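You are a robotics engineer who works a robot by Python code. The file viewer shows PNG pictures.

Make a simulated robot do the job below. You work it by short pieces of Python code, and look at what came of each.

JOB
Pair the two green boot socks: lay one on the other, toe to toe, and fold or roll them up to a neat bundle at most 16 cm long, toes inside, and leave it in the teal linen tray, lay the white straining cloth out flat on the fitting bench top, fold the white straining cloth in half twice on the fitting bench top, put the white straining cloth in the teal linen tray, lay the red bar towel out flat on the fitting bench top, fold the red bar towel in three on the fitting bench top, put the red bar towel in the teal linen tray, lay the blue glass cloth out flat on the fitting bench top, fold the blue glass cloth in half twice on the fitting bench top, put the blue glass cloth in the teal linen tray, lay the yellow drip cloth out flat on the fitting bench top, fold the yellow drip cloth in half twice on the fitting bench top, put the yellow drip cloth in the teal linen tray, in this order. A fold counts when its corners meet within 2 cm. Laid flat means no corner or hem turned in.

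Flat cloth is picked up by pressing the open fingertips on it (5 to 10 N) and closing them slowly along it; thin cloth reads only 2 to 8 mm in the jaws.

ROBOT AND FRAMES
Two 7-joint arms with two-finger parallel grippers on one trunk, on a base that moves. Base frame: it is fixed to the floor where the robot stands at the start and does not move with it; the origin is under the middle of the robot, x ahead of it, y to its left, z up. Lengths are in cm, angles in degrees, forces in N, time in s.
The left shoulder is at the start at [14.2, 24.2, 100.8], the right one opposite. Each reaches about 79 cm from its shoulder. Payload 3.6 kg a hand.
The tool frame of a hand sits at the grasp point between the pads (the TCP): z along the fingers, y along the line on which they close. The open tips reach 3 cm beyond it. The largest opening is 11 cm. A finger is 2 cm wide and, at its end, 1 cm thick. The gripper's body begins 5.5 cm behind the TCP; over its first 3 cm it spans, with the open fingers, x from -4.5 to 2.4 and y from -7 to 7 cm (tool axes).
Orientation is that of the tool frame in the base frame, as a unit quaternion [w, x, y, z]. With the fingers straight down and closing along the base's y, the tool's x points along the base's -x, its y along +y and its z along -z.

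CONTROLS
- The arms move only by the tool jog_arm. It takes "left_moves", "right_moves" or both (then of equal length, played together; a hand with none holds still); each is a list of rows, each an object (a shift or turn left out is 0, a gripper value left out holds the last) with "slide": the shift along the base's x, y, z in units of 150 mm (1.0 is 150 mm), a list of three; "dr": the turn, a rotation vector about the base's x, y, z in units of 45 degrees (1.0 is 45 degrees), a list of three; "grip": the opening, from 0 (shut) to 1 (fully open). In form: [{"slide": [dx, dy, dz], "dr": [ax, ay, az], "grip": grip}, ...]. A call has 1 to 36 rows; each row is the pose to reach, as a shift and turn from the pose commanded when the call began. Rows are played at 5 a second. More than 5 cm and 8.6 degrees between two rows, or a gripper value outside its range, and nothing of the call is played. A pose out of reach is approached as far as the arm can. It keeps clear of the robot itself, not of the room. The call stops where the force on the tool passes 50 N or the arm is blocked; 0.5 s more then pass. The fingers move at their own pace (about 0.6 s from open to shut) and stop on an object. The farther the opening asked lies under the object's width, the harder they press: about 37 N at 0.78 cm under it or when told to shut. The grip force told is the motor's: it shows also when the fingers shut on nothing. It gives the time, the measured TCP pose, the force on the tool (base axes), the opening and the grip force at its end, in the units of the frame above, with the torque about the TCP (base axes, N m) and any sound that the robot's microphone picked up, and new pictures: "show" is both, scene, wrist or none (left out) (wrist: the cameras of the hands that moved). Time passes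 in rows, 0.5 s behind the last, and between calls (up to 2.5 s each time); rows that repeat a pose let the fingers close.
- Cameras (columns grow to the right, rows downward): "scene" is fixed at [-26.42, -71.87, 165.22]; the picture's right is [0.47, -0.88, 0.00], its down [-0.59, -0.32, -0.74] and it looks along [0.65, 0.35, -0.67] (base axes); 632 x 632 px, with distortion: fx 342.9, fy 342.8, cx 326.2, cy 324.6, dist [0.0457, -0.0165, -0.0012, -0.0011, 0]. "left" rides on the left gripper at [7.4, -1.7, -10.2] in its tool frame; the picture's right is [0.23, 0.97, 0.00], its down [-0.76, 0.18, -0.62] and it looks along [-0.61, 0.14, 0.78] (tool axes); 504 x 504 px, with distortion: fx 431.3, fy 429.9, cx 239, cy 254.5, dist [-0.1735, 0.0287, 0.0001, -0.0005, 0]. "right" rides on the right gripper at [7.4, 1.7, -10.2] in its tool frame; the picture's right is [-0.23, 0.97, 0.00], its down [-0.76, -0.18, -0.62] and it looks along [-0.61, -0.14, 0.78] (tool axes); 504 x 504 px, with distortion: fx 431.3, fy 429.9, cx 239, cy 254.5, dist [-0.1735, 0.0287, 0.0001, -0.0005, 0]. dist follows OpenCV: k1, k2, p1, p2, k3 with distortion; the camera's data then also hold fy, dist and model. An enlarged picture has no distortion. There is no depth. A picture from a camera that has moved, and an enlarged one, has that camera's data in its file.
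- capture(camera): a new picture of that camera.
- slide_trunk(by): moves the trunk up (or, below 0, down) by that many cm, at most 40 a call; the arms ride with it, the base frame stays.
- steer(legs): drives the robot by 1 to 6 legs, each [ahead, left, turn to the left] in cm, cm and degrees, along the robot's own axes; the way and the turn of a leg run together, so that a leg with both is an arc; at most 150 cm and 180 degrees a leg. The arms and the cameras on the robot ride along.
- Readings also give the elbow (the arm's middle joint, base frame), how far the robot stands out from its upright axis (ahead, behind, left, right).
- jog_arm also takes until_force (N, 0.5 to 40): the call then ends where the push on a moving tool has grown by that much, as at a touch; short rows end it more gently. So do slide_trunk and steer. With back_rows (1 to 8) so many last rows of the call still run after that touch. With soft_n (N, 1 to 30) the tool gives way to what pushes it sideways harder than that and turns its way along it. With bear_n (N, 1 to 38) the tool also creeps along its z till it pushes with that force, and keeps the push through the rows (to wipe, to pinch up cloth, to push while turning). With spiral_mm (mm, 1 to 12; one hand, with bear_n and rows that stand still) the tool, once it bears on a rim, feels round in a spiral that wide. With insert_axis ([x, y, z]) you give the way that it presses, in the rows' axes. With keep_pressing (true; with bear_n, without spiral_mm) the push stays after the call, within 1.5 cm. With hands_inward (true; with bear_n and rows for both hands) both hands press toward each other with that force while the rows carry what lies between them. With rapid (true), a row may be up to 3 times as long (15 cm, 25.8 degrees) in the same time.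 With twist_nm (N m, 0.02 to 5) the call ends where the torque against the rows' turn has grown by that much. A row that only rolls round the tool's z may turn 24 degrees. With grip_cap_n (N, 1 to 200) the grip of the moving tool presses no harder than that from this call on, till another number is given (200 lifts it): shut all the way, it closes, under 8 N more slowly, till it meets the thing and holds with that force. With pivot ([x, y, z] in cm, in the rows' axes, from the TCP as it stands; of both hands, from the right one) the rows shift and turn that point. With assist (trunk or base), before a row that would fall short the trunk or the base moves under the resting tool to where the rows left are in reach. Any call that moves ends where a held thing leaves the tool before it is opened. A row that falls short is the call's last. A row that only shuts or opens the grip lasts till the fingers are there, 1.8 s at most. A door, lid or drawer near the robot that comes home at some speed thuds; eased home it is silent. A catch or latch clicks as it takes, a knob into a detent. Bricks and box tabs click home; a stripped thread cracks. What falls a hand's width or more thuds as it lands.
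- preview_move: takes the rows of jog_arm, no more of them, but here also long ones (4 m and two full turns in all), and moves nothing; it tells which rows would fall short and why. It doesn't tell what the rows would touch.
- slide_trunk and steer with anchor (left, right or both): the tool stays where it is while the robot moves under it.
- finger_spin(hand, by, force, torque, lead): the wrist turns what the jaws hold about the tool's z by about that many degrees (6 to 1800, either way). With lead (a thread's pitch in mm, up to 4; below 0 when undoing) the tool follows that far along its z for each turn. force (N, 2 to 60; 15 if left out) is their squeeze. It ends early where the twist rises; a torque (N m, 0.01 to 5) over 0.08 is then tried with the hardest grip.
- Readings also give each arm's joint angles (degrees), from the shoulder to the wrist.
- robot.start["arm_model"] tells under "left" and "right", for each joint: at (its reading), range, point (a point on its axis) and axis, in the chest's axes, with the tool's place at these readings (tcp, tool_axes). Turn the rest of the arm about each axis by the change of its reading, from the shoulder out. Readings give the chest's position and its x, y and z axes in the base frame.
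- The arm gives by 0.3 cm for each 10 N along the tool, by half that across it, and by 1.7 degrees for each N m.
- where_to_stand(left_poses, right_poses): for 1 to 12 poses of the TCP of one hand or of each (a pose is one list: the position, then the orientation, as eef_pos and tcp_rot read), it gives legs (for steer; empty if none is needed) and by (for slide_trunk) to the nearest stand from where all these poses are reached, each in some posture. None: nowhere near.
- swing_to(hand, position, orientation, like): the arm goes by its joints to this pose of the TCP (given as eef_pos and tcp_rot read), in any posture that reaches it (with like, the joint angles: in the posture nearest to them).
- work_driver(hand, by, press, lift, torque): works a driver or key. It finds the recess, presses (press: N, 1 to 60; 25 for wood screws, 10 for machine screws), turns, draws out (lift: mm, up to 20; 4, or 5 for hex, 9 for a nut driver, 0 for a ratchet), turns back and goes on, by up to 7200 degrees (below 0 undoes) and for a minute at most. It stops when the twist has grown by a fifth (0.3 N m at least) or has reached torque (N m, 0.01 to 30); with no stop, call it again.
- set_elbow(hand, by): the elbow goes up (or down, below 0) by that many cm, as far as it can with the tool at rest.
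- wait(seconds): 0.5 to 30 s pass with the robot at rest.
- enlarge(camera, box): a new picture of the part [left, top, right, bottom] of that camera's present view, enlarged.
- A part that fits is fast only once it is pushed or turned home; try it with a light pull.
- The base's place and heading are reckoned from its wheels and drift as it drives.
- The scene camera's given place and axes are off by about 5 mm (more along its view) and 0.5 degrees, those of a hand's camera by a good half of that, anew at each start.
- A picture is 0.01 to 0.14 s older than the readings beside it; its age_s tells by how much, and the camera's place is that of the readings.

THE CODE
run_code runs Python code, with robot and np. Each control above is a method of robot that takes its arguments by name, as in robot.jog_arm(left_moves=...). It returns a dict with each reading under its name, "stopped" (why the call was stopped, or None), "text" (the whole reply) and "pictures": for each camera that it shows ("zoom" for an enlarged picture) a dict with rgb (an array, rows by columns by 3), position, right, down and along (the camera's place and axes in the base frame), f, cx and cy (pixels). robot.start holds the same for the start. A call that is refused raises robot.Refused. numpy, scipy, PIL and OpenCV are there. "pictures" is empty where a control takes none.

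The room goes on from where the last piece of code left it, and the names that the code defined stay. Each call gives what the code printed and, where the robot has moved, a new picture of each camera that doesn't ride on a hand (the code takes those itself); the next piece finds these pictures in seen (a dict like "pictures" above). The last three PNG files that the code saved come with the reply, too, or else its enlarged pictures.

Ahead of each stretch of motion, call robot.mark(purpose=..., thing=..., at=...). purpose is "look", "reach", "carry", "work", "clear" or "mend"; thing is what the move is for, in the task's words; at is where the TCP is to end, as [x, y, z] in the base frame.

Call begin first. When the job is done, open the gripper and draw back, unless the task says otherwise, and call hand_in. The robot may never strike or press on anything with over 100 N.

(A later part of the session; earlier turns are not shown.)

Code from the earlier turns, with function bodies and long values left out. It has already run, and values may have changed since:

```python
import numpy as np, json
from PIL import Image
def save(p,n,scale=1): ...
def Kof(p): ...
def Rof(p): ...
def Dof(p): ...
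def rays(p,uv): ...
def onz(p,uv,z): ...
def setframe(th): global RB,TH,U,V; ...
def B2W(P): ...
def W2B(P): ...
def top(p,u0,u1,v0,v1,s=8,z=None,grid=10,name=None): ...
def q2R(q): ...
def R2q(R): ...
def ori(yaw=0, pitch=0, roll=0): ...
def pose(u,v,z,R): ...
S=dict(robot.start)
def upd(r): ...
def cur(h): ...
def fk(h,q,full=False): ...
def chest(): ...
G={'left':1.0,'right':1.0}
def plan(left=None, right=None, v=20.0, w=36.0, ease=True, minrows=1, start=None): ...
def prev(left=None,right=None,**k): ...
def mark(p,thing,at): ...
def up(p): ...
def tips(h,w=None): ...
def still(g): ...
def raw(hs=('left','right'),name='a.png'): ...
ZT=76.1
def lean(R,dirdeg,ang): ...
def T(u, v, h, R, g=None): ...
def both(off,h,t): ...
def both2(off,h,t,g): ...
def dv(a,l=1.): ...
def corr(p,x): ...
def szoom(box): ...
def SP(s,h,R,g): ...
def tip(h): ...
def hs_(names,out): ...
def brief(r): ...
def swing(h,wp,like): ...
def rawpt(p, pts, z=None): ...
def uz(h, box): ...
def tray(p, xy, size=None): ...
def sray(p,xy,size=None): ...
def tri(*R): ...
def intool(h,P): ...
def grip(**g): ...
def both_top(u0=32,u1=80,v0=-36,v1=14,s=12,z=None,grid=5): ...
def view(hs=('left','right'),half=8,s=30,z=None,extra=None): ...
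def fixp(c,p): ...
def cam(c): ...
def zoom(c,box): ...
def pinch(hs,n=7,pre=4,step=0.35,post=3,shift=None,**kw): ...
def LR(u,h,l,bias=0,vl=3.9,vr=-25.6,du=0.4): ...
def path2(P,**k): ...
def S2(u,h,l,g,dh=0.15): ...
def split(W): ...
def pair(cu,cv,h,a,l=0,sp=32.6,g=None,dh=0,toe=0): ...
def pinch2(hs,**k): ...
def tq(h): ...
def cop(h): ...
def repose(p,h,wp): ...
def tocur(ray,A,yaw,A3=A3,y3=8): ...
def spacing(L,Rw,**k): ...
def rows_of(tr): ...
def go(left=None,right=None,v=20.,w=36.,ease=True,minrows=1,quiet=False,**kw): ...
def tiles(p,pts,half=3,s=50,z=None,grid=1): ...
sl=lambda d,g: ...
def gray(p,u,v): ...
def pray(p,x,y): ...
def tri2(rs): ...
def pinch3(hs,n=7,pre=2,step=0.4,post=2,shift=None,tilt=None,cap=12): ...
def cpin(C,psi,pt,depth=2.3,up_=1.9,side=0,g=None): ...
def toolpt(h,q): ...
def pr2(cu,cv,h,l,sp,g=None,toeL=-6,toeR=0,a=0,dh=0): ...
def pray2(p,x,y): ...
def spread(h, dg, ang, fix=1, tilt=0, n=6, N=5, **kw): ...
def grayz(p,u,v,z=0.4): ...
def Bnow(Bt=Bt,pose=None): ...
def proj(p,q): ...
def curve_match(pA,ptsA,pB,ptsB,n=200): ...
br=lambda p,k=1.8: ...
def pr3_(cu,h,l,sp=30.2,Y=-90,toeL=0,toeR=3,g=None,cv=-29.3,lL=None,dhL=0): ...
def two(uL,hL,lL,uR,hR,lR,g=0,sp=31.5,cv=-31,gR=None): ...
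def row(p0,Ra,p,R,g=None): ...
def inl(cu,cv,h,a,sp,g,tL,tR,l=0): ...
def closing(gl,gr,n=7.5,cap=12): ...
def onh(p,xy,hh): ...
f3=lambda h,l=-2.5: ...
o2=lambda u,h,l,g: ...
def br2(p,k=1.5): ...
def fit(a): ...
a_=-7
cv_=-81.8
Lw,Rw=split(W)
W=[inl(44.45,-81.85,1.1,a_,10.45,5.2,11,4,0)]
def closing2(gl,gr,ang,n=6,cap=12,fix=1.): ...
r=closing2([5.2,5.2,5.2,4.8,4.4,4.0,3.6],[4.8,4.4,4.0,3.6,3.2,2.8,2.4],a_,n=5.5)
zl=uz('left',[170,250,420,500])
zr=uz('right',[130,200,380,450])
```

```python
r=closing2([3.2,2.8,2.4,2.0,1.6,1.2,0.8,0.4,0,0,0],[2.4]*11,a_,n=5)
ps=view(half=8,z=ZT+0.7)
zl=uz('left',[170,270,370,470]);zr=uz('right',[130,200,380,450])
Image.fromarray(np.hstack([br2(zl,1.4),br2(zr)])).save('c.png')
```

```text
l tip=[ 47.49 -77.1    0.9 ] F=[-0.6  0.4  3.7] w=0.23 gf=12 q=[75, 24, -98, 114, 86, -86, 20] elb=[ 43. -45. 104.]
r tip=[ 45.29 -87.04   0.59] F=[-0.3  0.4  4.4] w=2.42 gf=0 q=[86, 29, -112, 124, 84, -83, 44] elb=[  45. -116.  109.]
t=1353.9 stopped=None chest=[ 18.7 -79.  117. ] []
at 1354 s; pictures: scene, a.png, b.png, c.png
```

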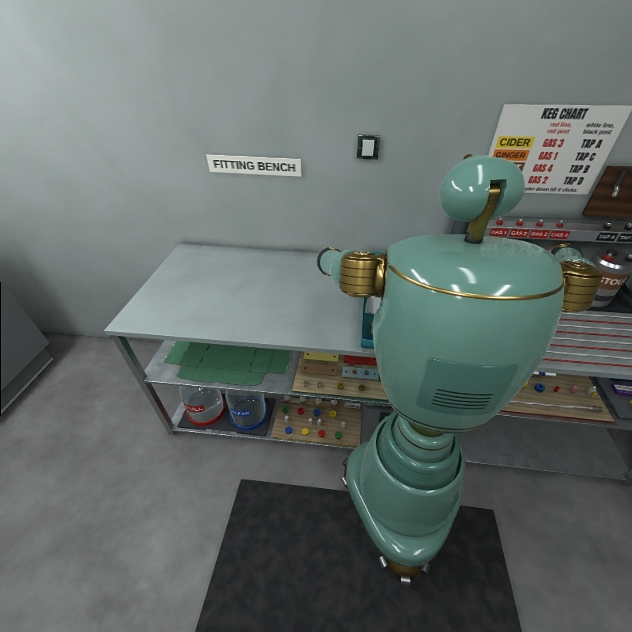

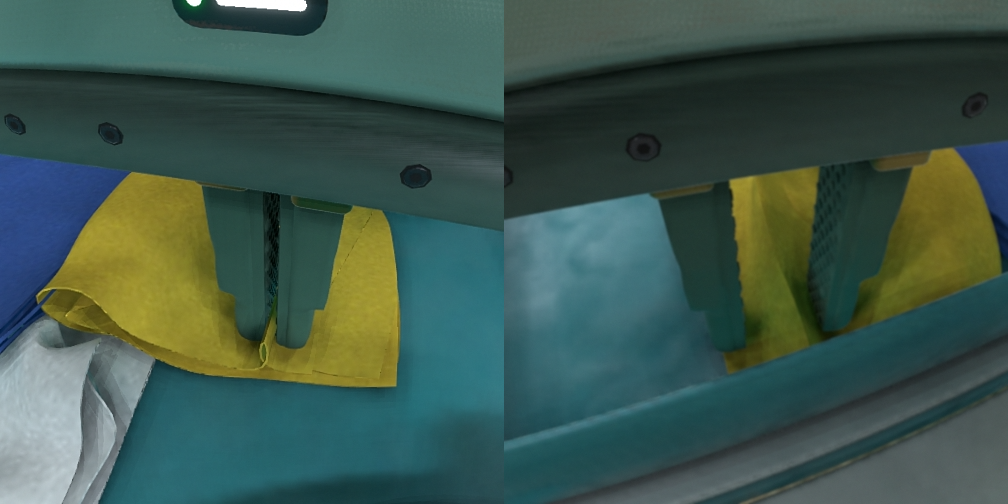

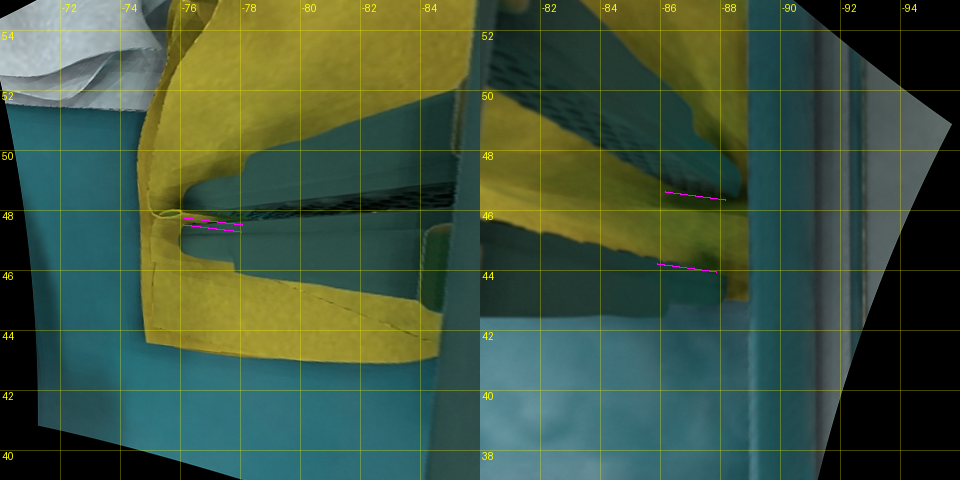

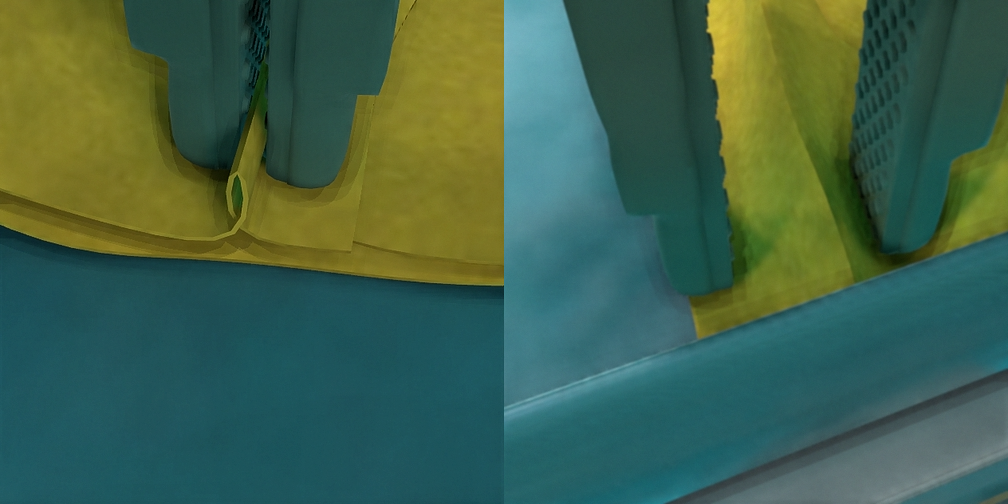

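```python
g0=G['right']*11;gs=[2.0,1.6,1.2,0.8,0.4,0,0,0]
rows=[sl(list(dv(a_,(g0-max(g,0.4))/2+0.02*i/8))+[0],g/11) for i,g in enumerate(gs)]
r=upd(robot.jog_arm(right_moves=rows,bear_n=4,grip_cap_n=12));G['right']=0.;brief(r)
ps=view(half=8,z=ZT+0.7)
zl=uz('left',[10,250,210,450]);zr=uz('right',[180,230,380,430])
Image.fromarray(np.hstack([br2(zl,1.4),br2(zr)])).save('c.png')
```

```text
l tip=[ 47.52 -77.1    0.9 ] F=[1.  0.3 3. ] w=0.23 gf=12 q=[75, 24, -98, 114, 86, -86, 20] elb=[ 43. -45. 104.]
r tip=[ 46.3  -87.15   0.51] F=[-0.6  0.8  4.1] w=0.43 gf=13 q=[86, 30, -112, 122, 84, -83, 42] elb=[  45. -116.  109.]
t=1356.2 stopped=None chest=[ 18.7 -79.  117. ] ['left_mean force: [-0.4, 0.3, 4.32]', 'right_mean force: [-0.07, -0.18, 3.84]']
at 1356 s; pictures: scene, a.png, b.png, c.png
```

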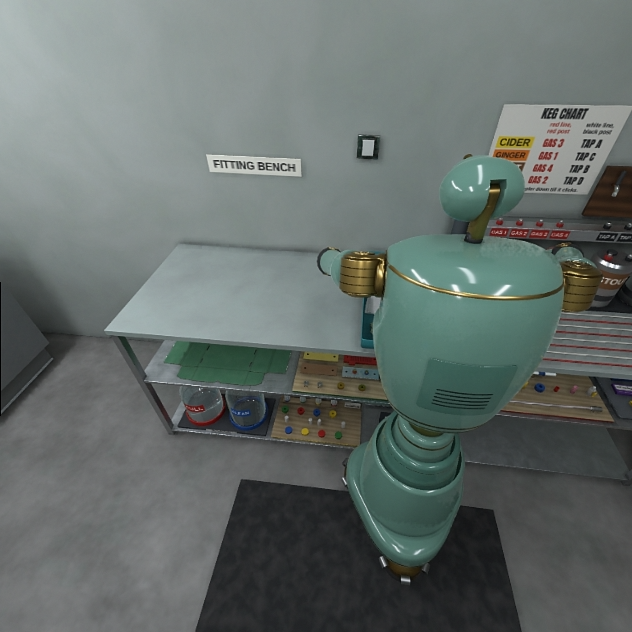

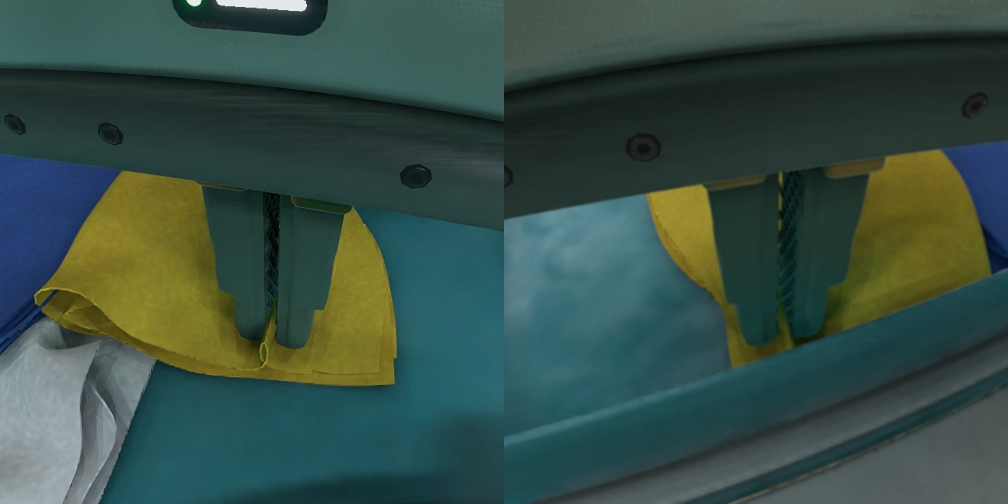

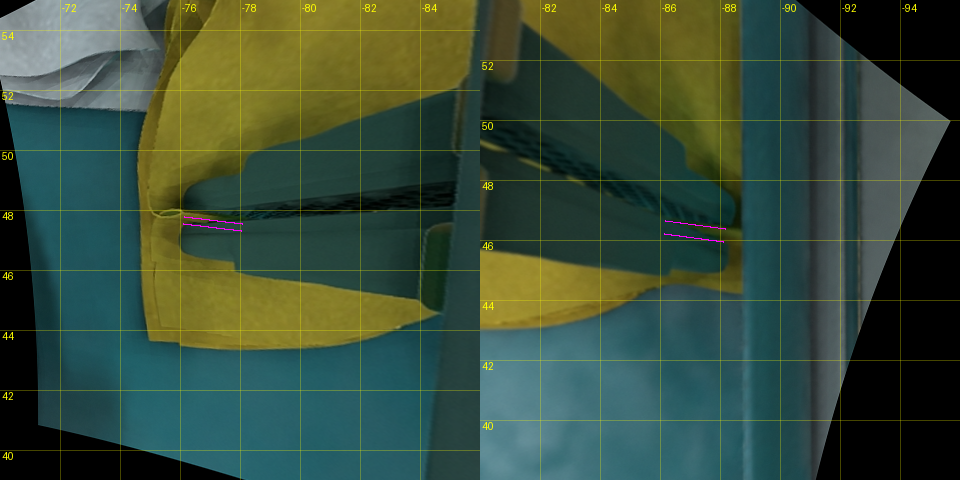

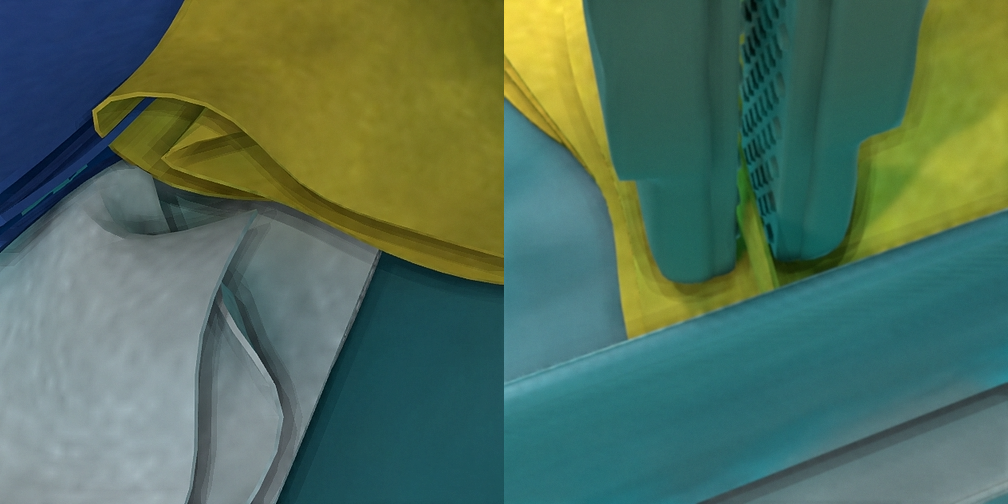

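```python
sp_=10.05
mark('mend','lift the yellow drip cloth out to redo its second fold',[48,-79.5,ZT+34])
W=[inl(45.8,-82.1,2.2,-7,sp_,0,11,4,0),inl(44.8,-81.8,6.5,-5,sp_,0,10,5,-3)]
Lw,Rw=split(W);t=prev(Lw,Rw)
if 'every' in t:
    r=go(Lw,Rw,v=6)
    ps={h:cam(h) for h in('left','right')};Image.fromarray(np.hstack([br2(ps[h],1.3) for h in ps])).save('a.png')
    zl=uz('left',[60,220,340,500]);zr=uz('right',[180,220,460,500])
    Image.fromarray(np.hstack([br2(zl,1.4),br2(zr)])).save('c.png')
```

```text
3 rows: every row is in reach
l tip=[ 45.39 -76.69   6.44] F=[-0.2 -0.1  0. ] w=0.23 gf=12 q=[83, 24, -97, 121, 98, -91, 30] elb=[ 45. -44. 108.]
r tip=[ 44.28 -86.94   6.49] F=[-0.5 -0.5  0.3] w=0.42 gf=13 q=[94, 31, -109, 130, 95, -85, 43] elb=[  45. -116.  113.]
t=1358.1 stopped=None chest=[ 18.9 -79.1 117. ] []
at 1358 s; pictures: scene, a.png, c.png
```

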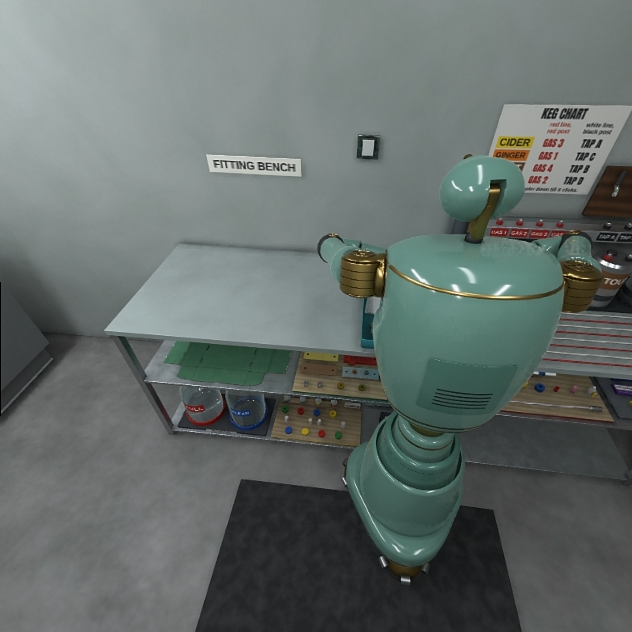

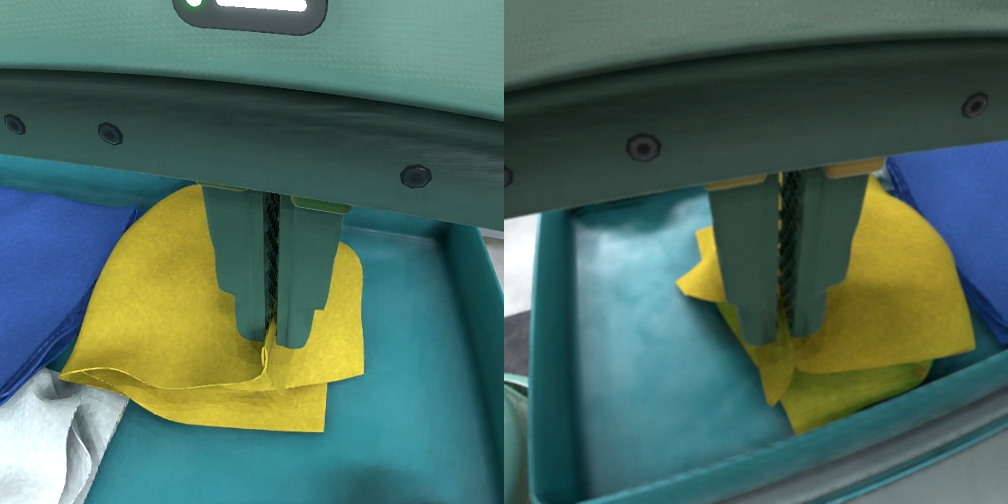

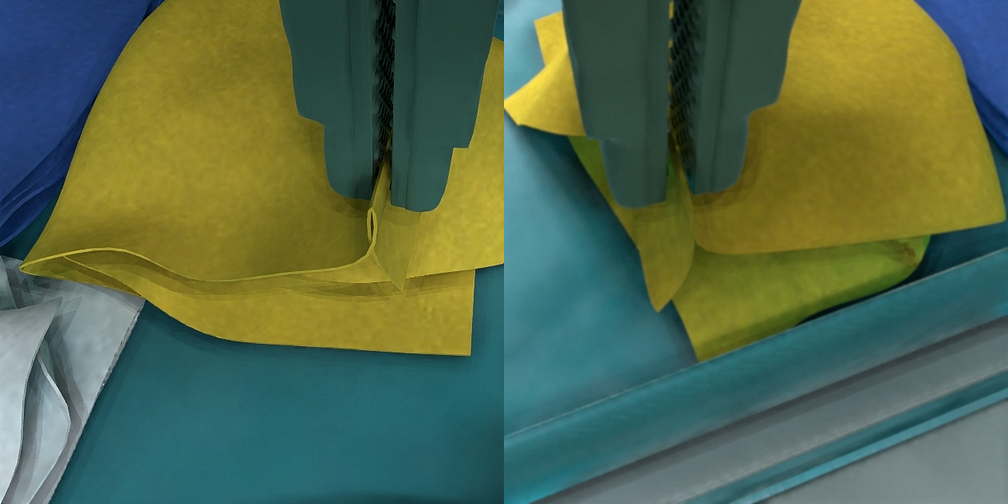

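```python
W=[inl(45.5,-81.3,13,-3,sp_,0,9,7,-6),inl(47,-80.5,22,0,sp_,0,8,8,-10),inl(47.5,-79.5,32,0,sp_,0,8,8,-14)]
Lw,Rw=split(W);t=prev(Lw,Rw)
if 'every' in t:
    r=go(Lw,Rw,v=10)
    ps={h:cam(h) for h in('left','right')};Image.fromarray(np.hstack([br2(ps[h],1.2) for h in ps])).save('a.png')
    zl=uz('left',[140,290,354,504]);zr=uz('right',[190,290,404,504])
    Image.fromarray(np.hstack([br2(zl,1.4),br2(zr)])).save('c.png')
```

```text
8 rows: every row is in reach
l tip=[ 47.44 -74.45  31.51] F=[-0.3 -0.1 -0.5] w=0.23 gf=12 q=[119, 26, -87, 112, 157, -106, 31] elb=[ 44. -43. 127.]
r tip=[ 47.78 -84.47  32.08] F=[ 0.8 -0.3  0. ] w=0.42 gf=13 q=[125, 30, -93, 114, 159, -101, 26] elb=[  43. -116.  129.]
t=1361.5 stopped=None chest=[ 18.9 -79.1 117. ] []
at 1362 s; pictures: scene, a.png, c.png
```

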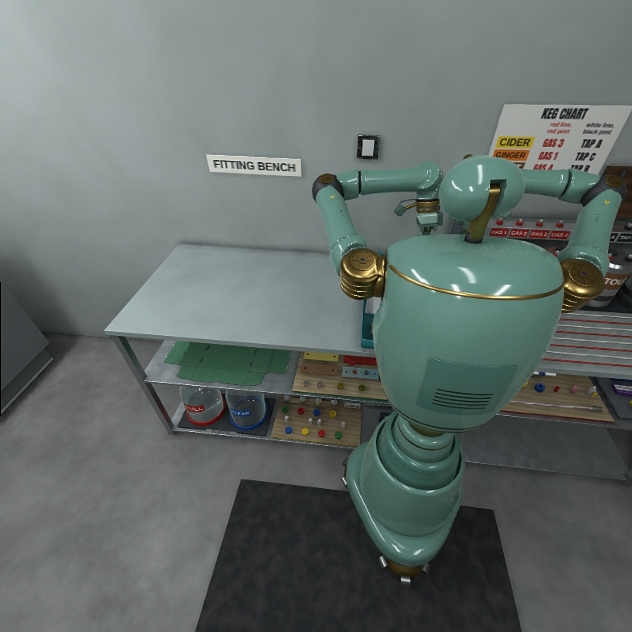

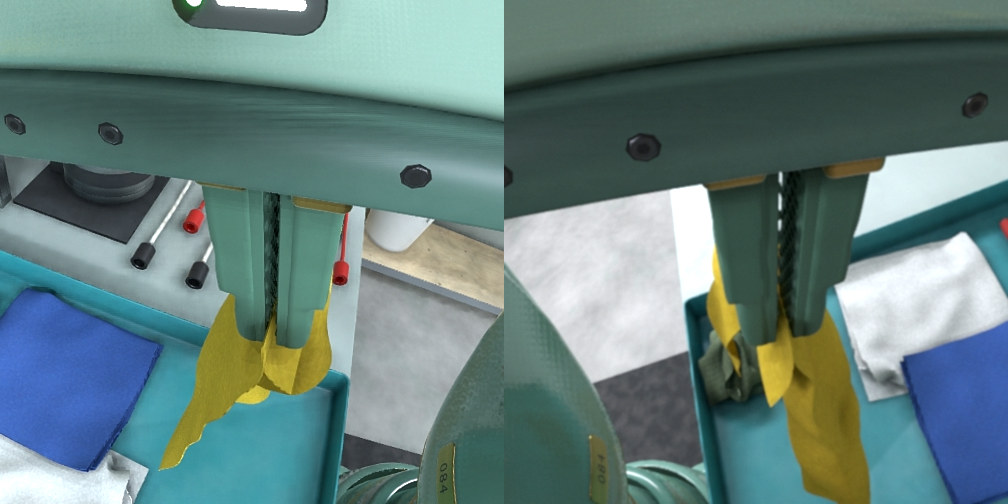

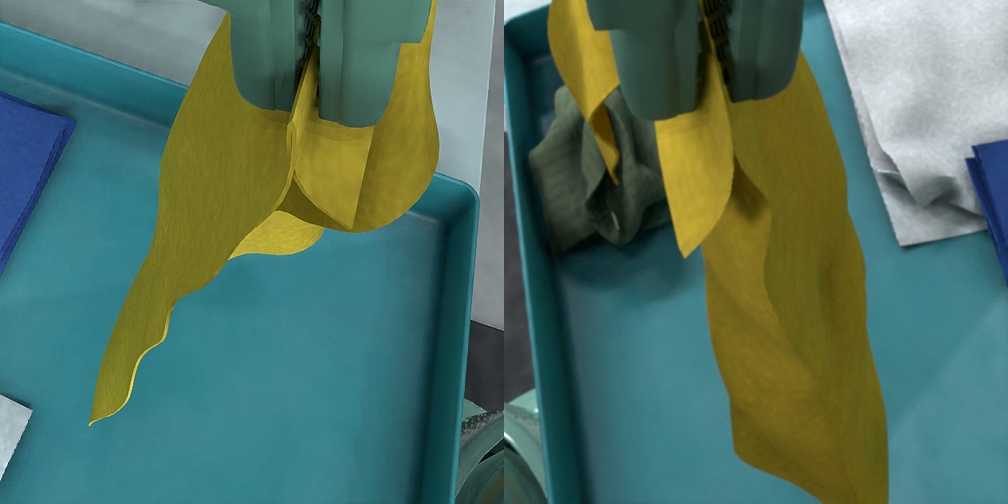

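```python
mark('mend','carry the yellow drip cloth back to the fitting bench top',[47,-37,ZT+45])
r=upd(robot.slide_trunk(by=11));brief(r)
if not r['stopped']:
    r=upd(robot.steer(legs=[[0,44,0]]));brief(r)
print(S['robot x, y, heading'])
ps={h:cam(h) for h in('left','right')};Image.fromarray(np.hstack([up(ps[h]) for h in ps])).save('a.png')
```

```text
l tip=[ 47.49 -74.61  42.68] F=[ 0.3  0.8 -0.2] w=0.23 gf=12 q=[116, 25, -90, 106, 158, -106, 26] elb=[ 41. -44. 138.]
r tip=[ 47.73 -84.36  42.89] F=[ 0.2 -0.9 -0.9] w=0.42 gf=13 q=[117, 28, -91, 108, 158, -106, 25] elb=[  41. -115.  138.]
t=1364.4 stopped=None chest=[ 16.1 -79.  127.9] []
l tip=[ 47.16 -30.77  42.74] F=[ 0.3 -0.1 -0.1] w=0.23 gf=12 q=[116, 25, -90, 106, 158, -106, 26] elb=[ 41.  -0. 138.]
r tip=[ 47.27 -40.62  43.02] F=[0.7 0.3 0. ] w=0.42 gf=13 q=[117, 28, -91, 108, 158, -106, 25] elb=[ 41. -72. 139.]
t=1367.3 stopped=None chest=[ 15.8 -35.1 127.9] []
[21.55, -29.74, 22.7]
at 1368 s; pictures: scene, a.png
```

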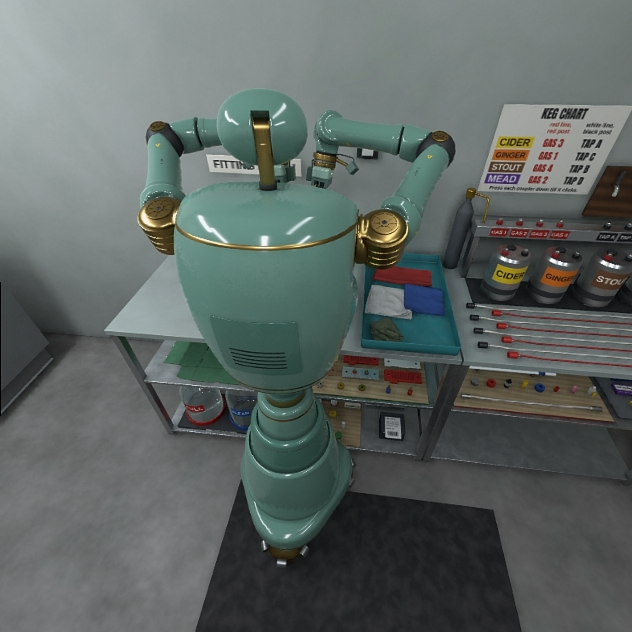

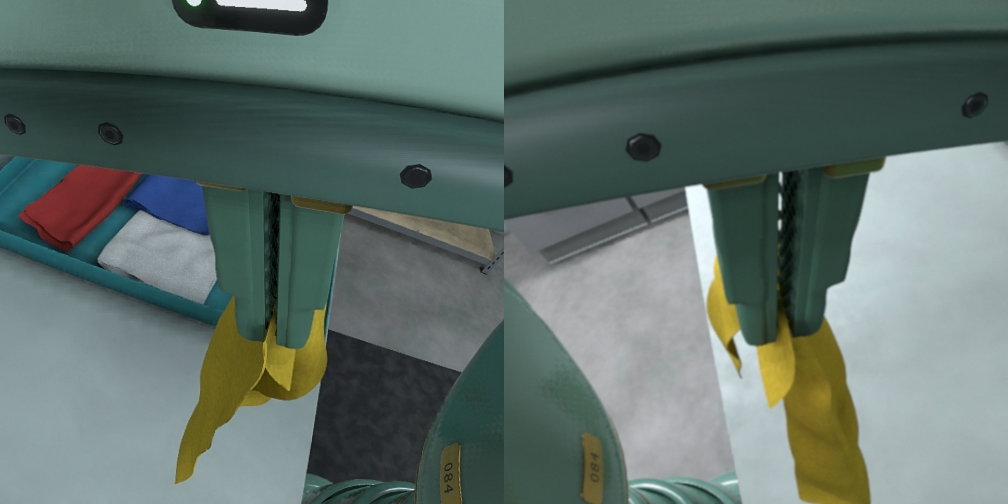

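```python
sp_=9.9
P=[(43,-35.5,34,-18),(40.5,-35,27,-22),(45,-33.5,21,-20),(53,-31.5,13.5,-16),(60,-30,7,-11),(63.5,-29.3,2.6,-6)]
W=[inl(u,v,h,0,sp_,0,8,8,l) for u,v,h,l in P]
Lw,Rw=split(W);t=prev(Lw,Rw,v=13)
if 'every' in t:
    mark('mend','lay the yellow drip cloth on the fitting bench top again',[63.5,-29.3,ZT+5.6])
    r=go(Lw[:2],Rw[:2],v=13,quiet=True)
    r=go(Lw[2:],Rw[2:],v=12)
    ps=both_top(36,72,-50,-14,s=13)
```

```text
21 rows: right hand would fall short: row 20, 21 (row 20: the arm is stretched; short by 2.4 cm and 2.0 degrees; the last pose is in reach with the trunk moved by -15.0 cm; with assist the robot looks for a place from which the rows are in reach)
at 1369 s; pictures: scene
```

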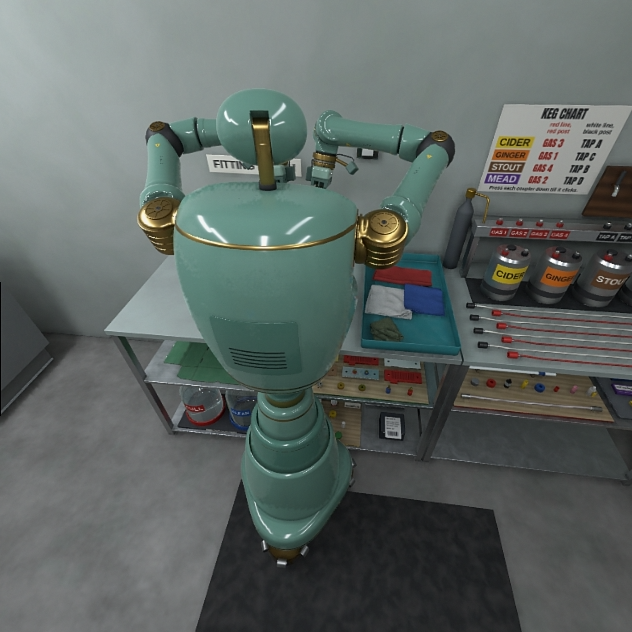

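```python
P=[(43,-35.5,34,-18),(39.5,-35,27,-24),(44,-34,21,-20),(52,-32.5,13.5,-15),(58.5,-31.3,7,-8),(62,-30.8,2.8,-2)]
W=[inl(u,v,h,0,sp_,0,8,8,l) for u,v,h,l in P]
Lw,Rw=split(W);t=prev(Lw,Rw,v=13)
if 'every' in t:
    mark('mend','lay the yellow drip cloth on the fitting bench top again',[62,-30.8,ZT+5.8])
    r=go(Lw[:2],Rw[:2],v=13,quiet=True)
    r=go(Lw[2:],Rw[2:],v=12)
    ps=both_top(36,72,-50,-14,s=13)
```

```text
21 rows: every row is in reach
l tip=[ 62.12 -25.47   2.65] F=[-0.6 -0.4  0.4] w=0.23 gf=12 q=[67, 18, -93, 64, 97, -75, -22] elb=[ 40.  -4. 113.]
r tip=[ 61.88 -35.67   2.96] F=[ 0.1 -0.2 -0.2] w=0.42 gf=13 q=[68, 4, -97, 53, 99, -74, -17] elb=[ 42. -59. 114.]
t=1375.1 stopped=None chest=[ 15.7 -35.4 127.8] []
at 1375 s; pictures: scene, t2.png, a.png, b.png
```

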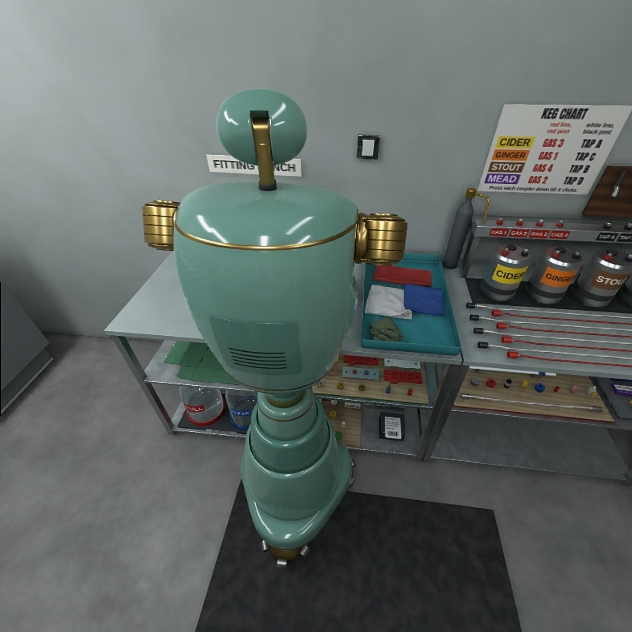

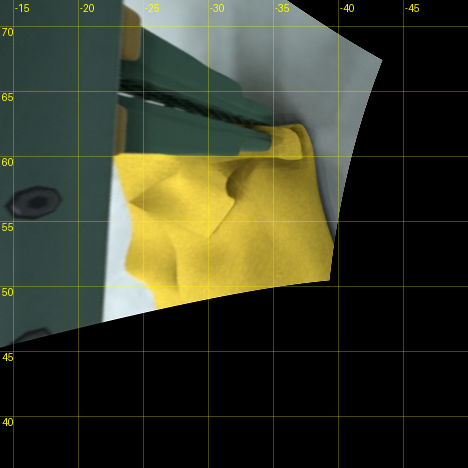

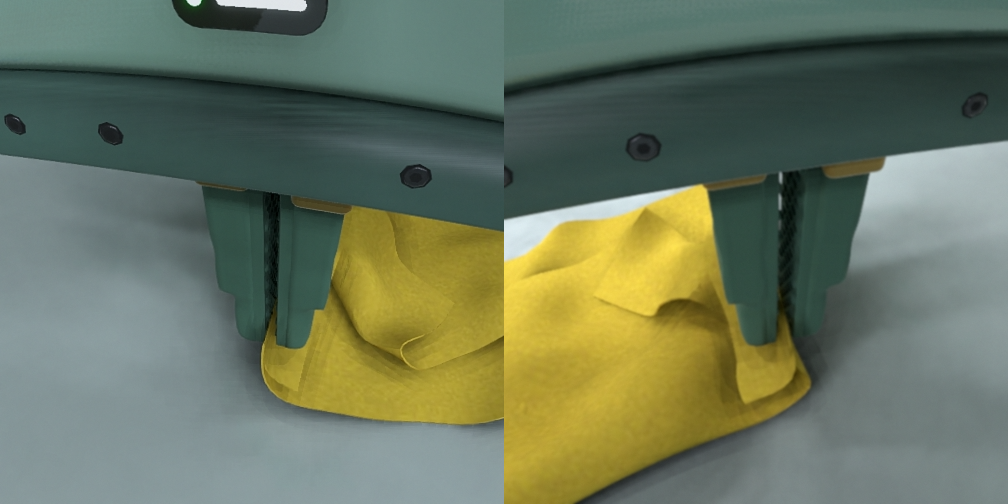

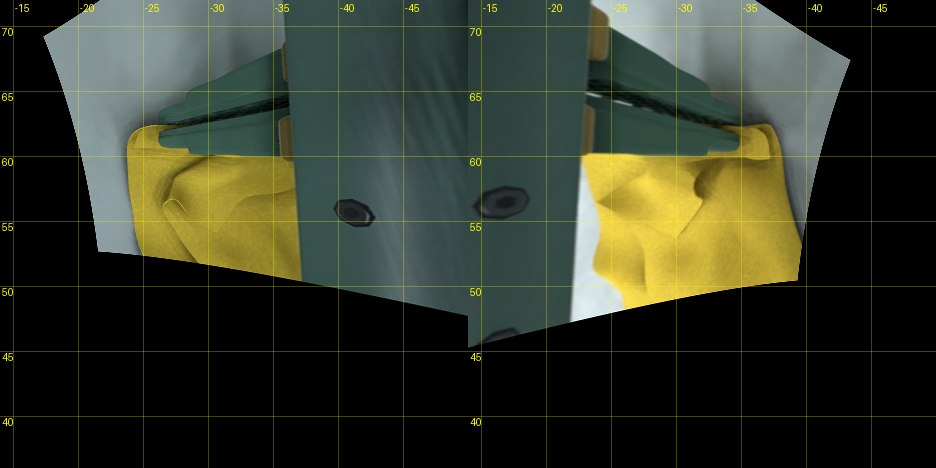

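```python
zl=uz('left',[320,215,504,399]);zr=uz('right',[60,185,244,369])
Image.fromarray(np.hstack([br2(zl,1.3),br2(zr,1.0)])).save('a.png')
```

```text
at 1375 s; pictures: a.png
```

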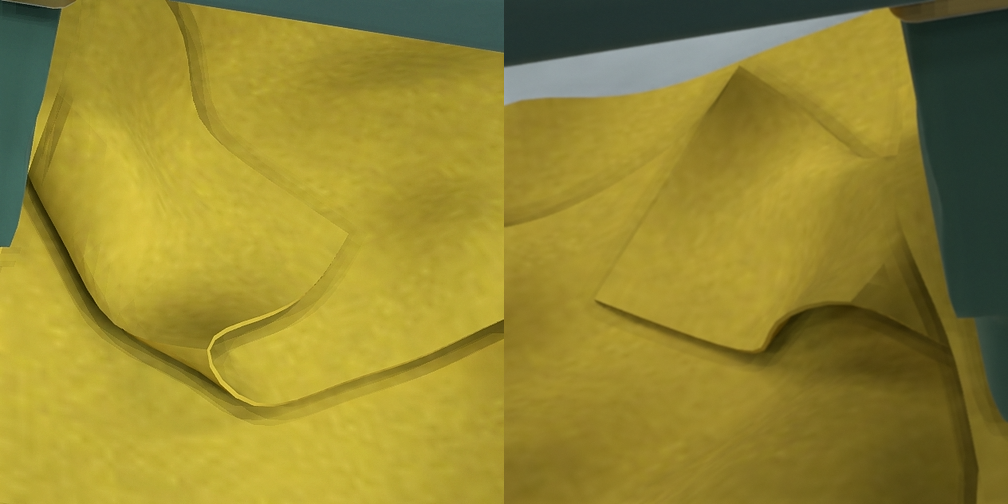

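```python
print('corner',tri(tray(zl,(349,234),504),tray(zr,(93,299),504)))
print('apex',tri(tray(zl,(215,338),504),tray(zr,(235,68),504)))
print('kink',tri(tray(zl,(205,125),504),tray(zr,(258,350),504)))
```

```text
corner (array([ 54.03, -30.42,   0.32]), [0.17, 0.17])
apex (array([ 56.98, -26.35,   1.72]), [0.13, 0.13])
kink (array([ 56.78, -32.4 ,   0.38]), [0.05, 0.05])
at 1375 s; pictures: none, as the robot has not moved
```

```python
Rw=[T(63.0,-35.8,2.4,lean(ori(90,8),0,1),3.0),T(64.3,-36.2,2.6,lean(ori(90,8),0,6),4.0)]
Rw2=[T(63,-38,7,lean(ori(88,6),0,3),4.5),T(52,-41,16,lean(ori(75,4),0,-2),6)]
t=prev(None,Rw+Rw2)
if 'every' in t:
    mark('mend','take the loose corner of the yellow drip cloth',[55,-30,ZT+3])
    r=go(None,Rw,v=5,minrows=5,quiet=True)
    r=go(None,Rw2,v=14)
    ps=both_top(30,70,-52,-14,s=13)
```

```text
7 rows: every row is in reach
l tip=[ 62.1  -25.47   2.67] F=[-0.4 -0.6 -0.2] w=0.23 gf=12 q=[67, 18, -93, 64, 97, -75, -22] elb=[ 40.  -4. 113.]
r tip=[ 51.96 -41.03  16.07] F=[ 0.3 -0.4  0.2] w=5.99 gf=0 q=[88, 25, -106, 107, 101, -83, 35] elb=[ 43. -70. 124.]
t=1380.0 stopped=None chest=[ 15.7 -35.4 127.9] []
at 1380 s; pictures: scene, t2.png, a.png, b.png
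```

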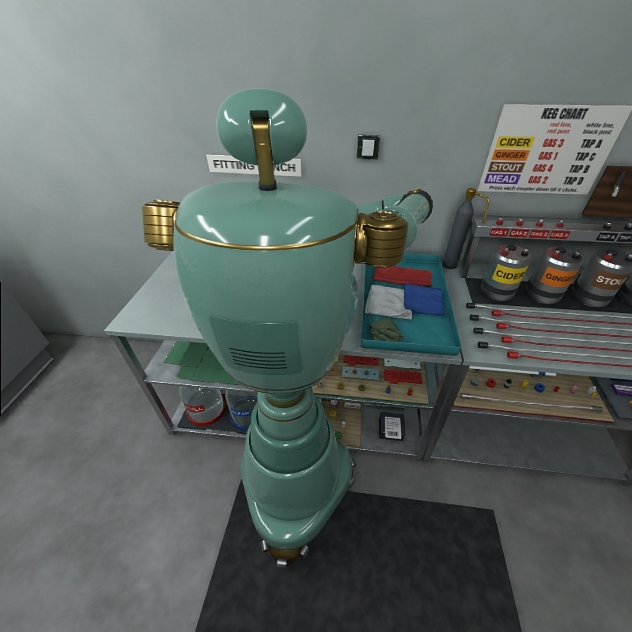

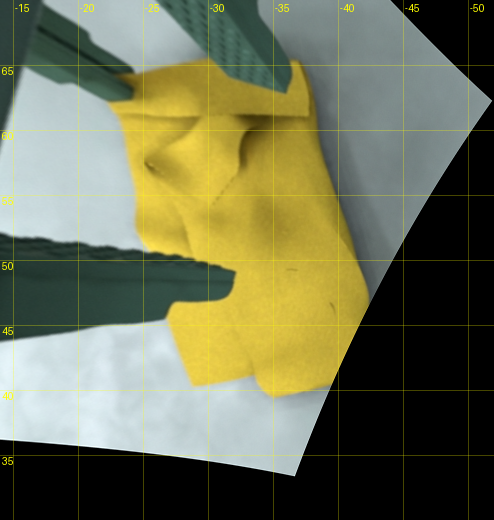

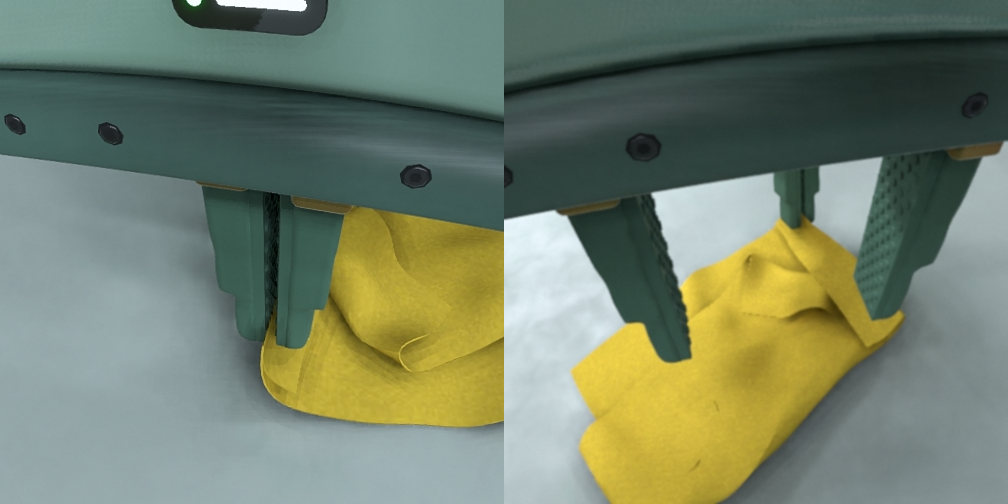

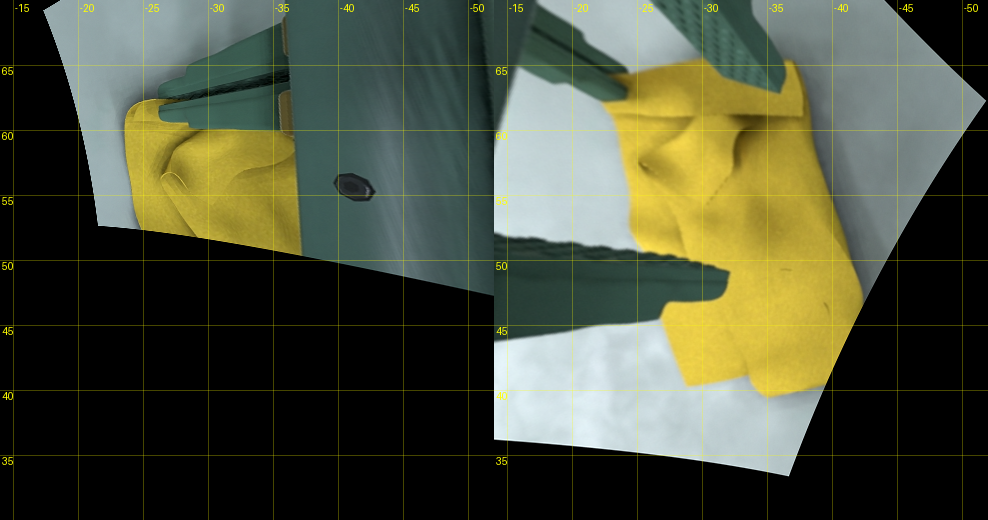

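```python
mark('mend','let go of the yellow drip cloth to open it out',[62,-14,ZT+14])
Lw=[T(63.2,-25.4,1.5,lean(ori(-90,7),0,-2),0),T(64.3,-25.4,1.5,lean(ori(-90,6),0,2),3.0),T(65.8,-25.3,1.8,lean(ori(-90,5),0,6),4.0)]
Lw2=[T(64.5,-22,7,lean(ori(-90,6),0,4),4.0),T(60,-12,19,lean(ori(-90,10),0,0),4.0)]
t=prev(Lw+Lw2,None)
if 'every' in t:
    r=go(Lw,None,v=4,minrows=7,quiet=True)
    r=go(Lw2,[T(53,-41,18,lean(ori(60,4),0,-1),5),T(54,-38,21,ori(25,2),4.2)],v=14,quiet=True)
    r=upd(robot.slide_trunk(by=-11));brief(r)
    ps=both_top(40,72,-46,-14,s=15)
```

```text
9 rows: every row is in reach
l tip=[ 60.   -11.88   8.22] F=[ 1.4  0.6 -0.1] w=3.99 gf=0 q=[76, 53, -77, 105, 108, -95, -12] elb=[ 36.  12. 109.]
r tip=[ 53.87 -37.92  10.08] F=[-0.7  0.4  0.5] w=4.26 gf=0 q=[104, 17, -110, 108, 110, -84, 92] elb=[ 48. -66. 119.]
t=1388.0 stopped=None chest=[ 18.5 -35.3 117.1] []
at 1388 s; pictures: scene, t2.png, a.png, b.png
```

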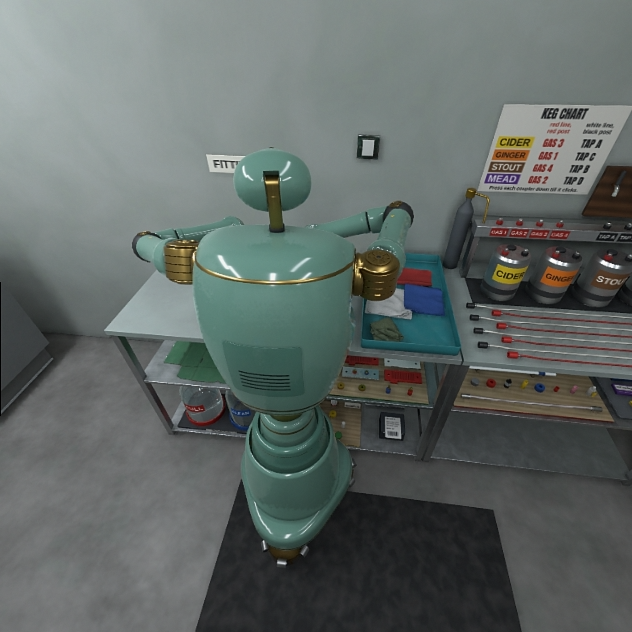

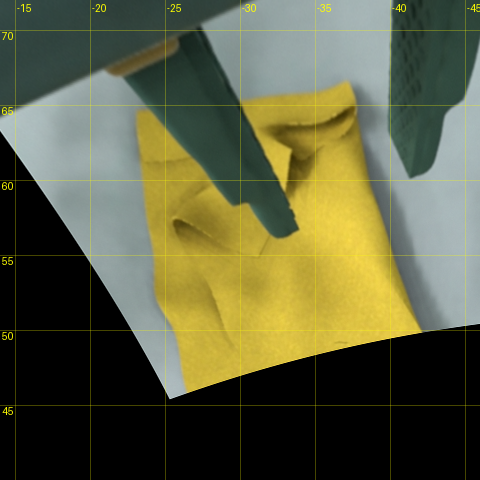

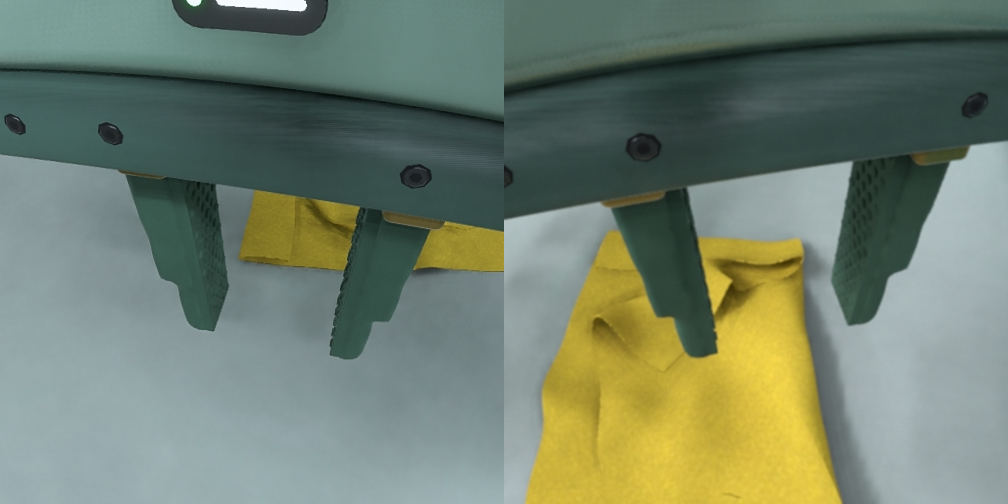

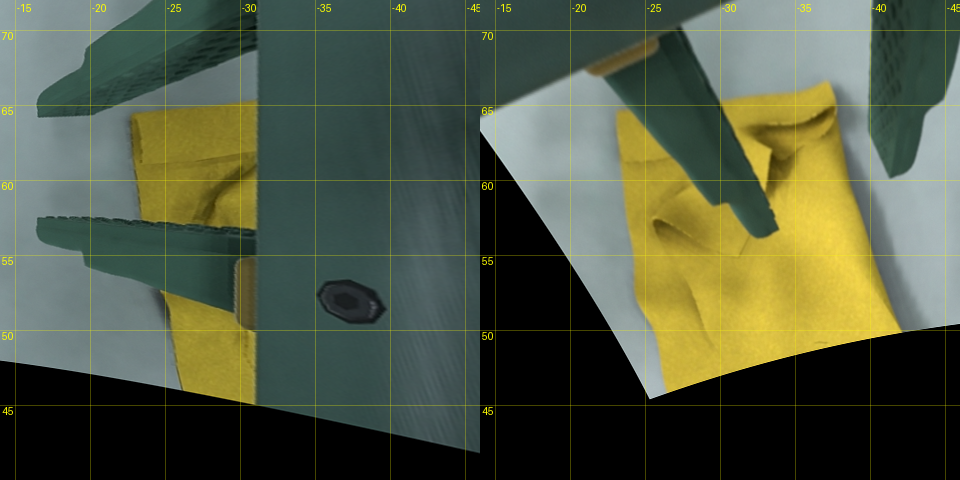

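```python
Rw=[T(56,-33.5,7.5,ori(-5,0),4.2),T(57.6,-30.0,4.5,ori(-33,0),4.2)]
t=prev(None,Rw)
if 'every' in t:
    mark('mend','take the loose corner of the yellow drip cloth',[57.6,-30,ZT+3])
    r=go(None,Rw,v=12)
    ps=view(('right',),half=8,z=ZT+0.4,s=34)
    zr=uz('right',[140,220,424,504]);Image.fromarray(br2(zr,1.0)).save('c.png')
```

```text
10 rows: every row is in reach
l tip=[ 60.09 -11.92   8.  ] F=[ 0.7  0.5 -0.5] w=3.99 gf=0 q=[76, 53, -77, 105, 108, -95, -12] elb=[ 36.  12. 108.]
r tip=[ 57.63 -30.26   4.4 ] F=[ 0.3 -1.  -0.4] w=4.26 gf=0 q=[101, -2, -117, 81, 115, -76, 138] elb=[ 48. -55. 116.]
t=1390.4 stopped=None chest=[ 18.5 -35.2 117. ] []
at 1390 s; pictures: scene, a.png, b.png, c.png
```

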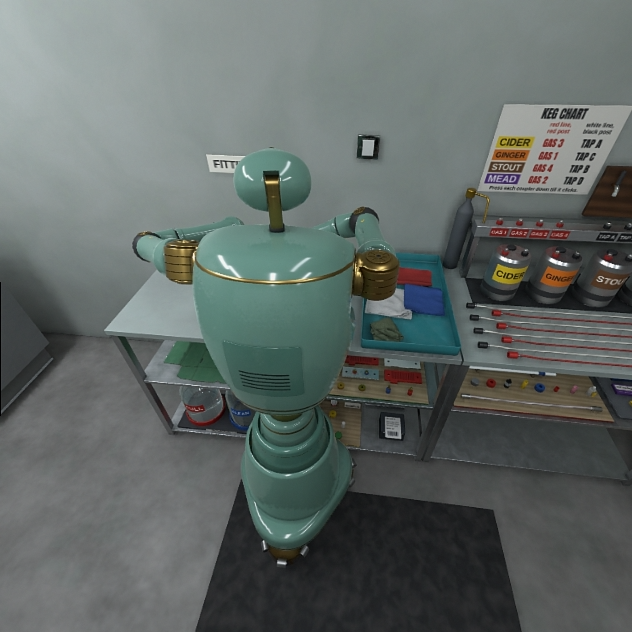

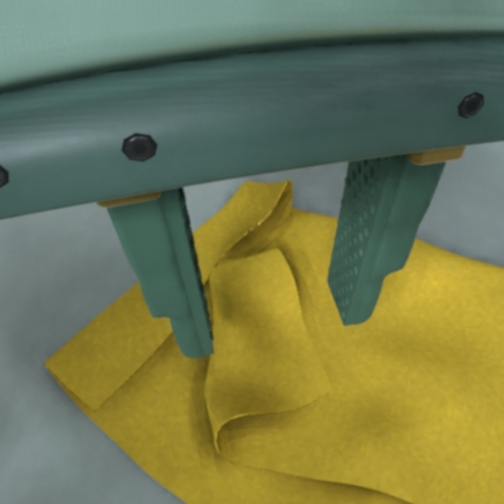

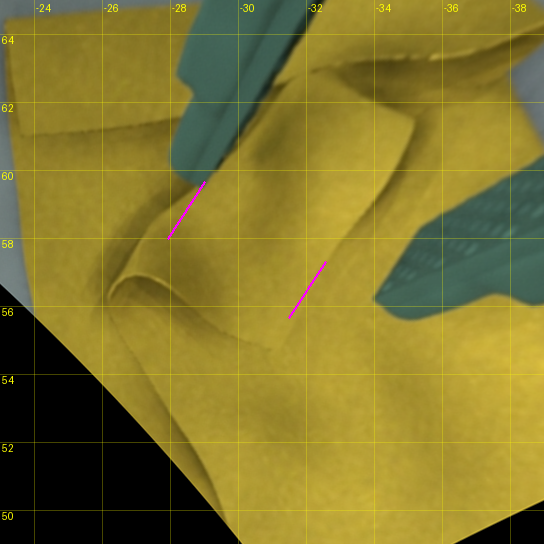

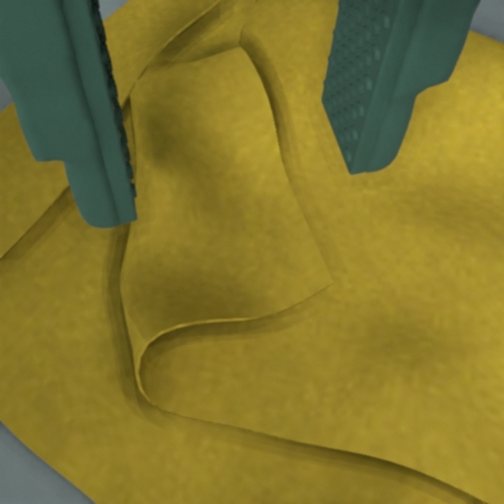

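```python
r=go(None,[T(57.7,-30.1,0.8,ori(-32,0),3.5)],v=7,minrows=4,quiet=True)
r=upd(robot.jog_arm(right_moves=[still(G['right'])]*5,bear_n=6));brief(r);print(cop('right'))
zr=uz('right',[160,230,410,480]);Image.fromarray(br2(zr,1.0)).save('c.png')
```

```text
l tip=[ 60.03 -11.93   8.04] F=[0.4 0.3 0.5] w=3.99 gf=0 q=[76, 53, -77, 105, 108, -95, -12] elb=[ 36.  12. 108.]
r tip=[ 57.99 -29.87   0.14] F=[-1.  -0.9  8. ] w=3.33 gf=0 q=[94, -4, -118, 75, 110, -73, 134] elb=[ 47. -55. 113.]
t=1393.1 stopped=None chest=[ 18.4 -35.5 117.1] ['left_mean force: [-0.25, -0.02, 0.0]', 'right_mean force: [-0.42, 0.26, 1.53]']
(-0.82, 8.0)
at 1393 s; pictures: scene, c.png
```

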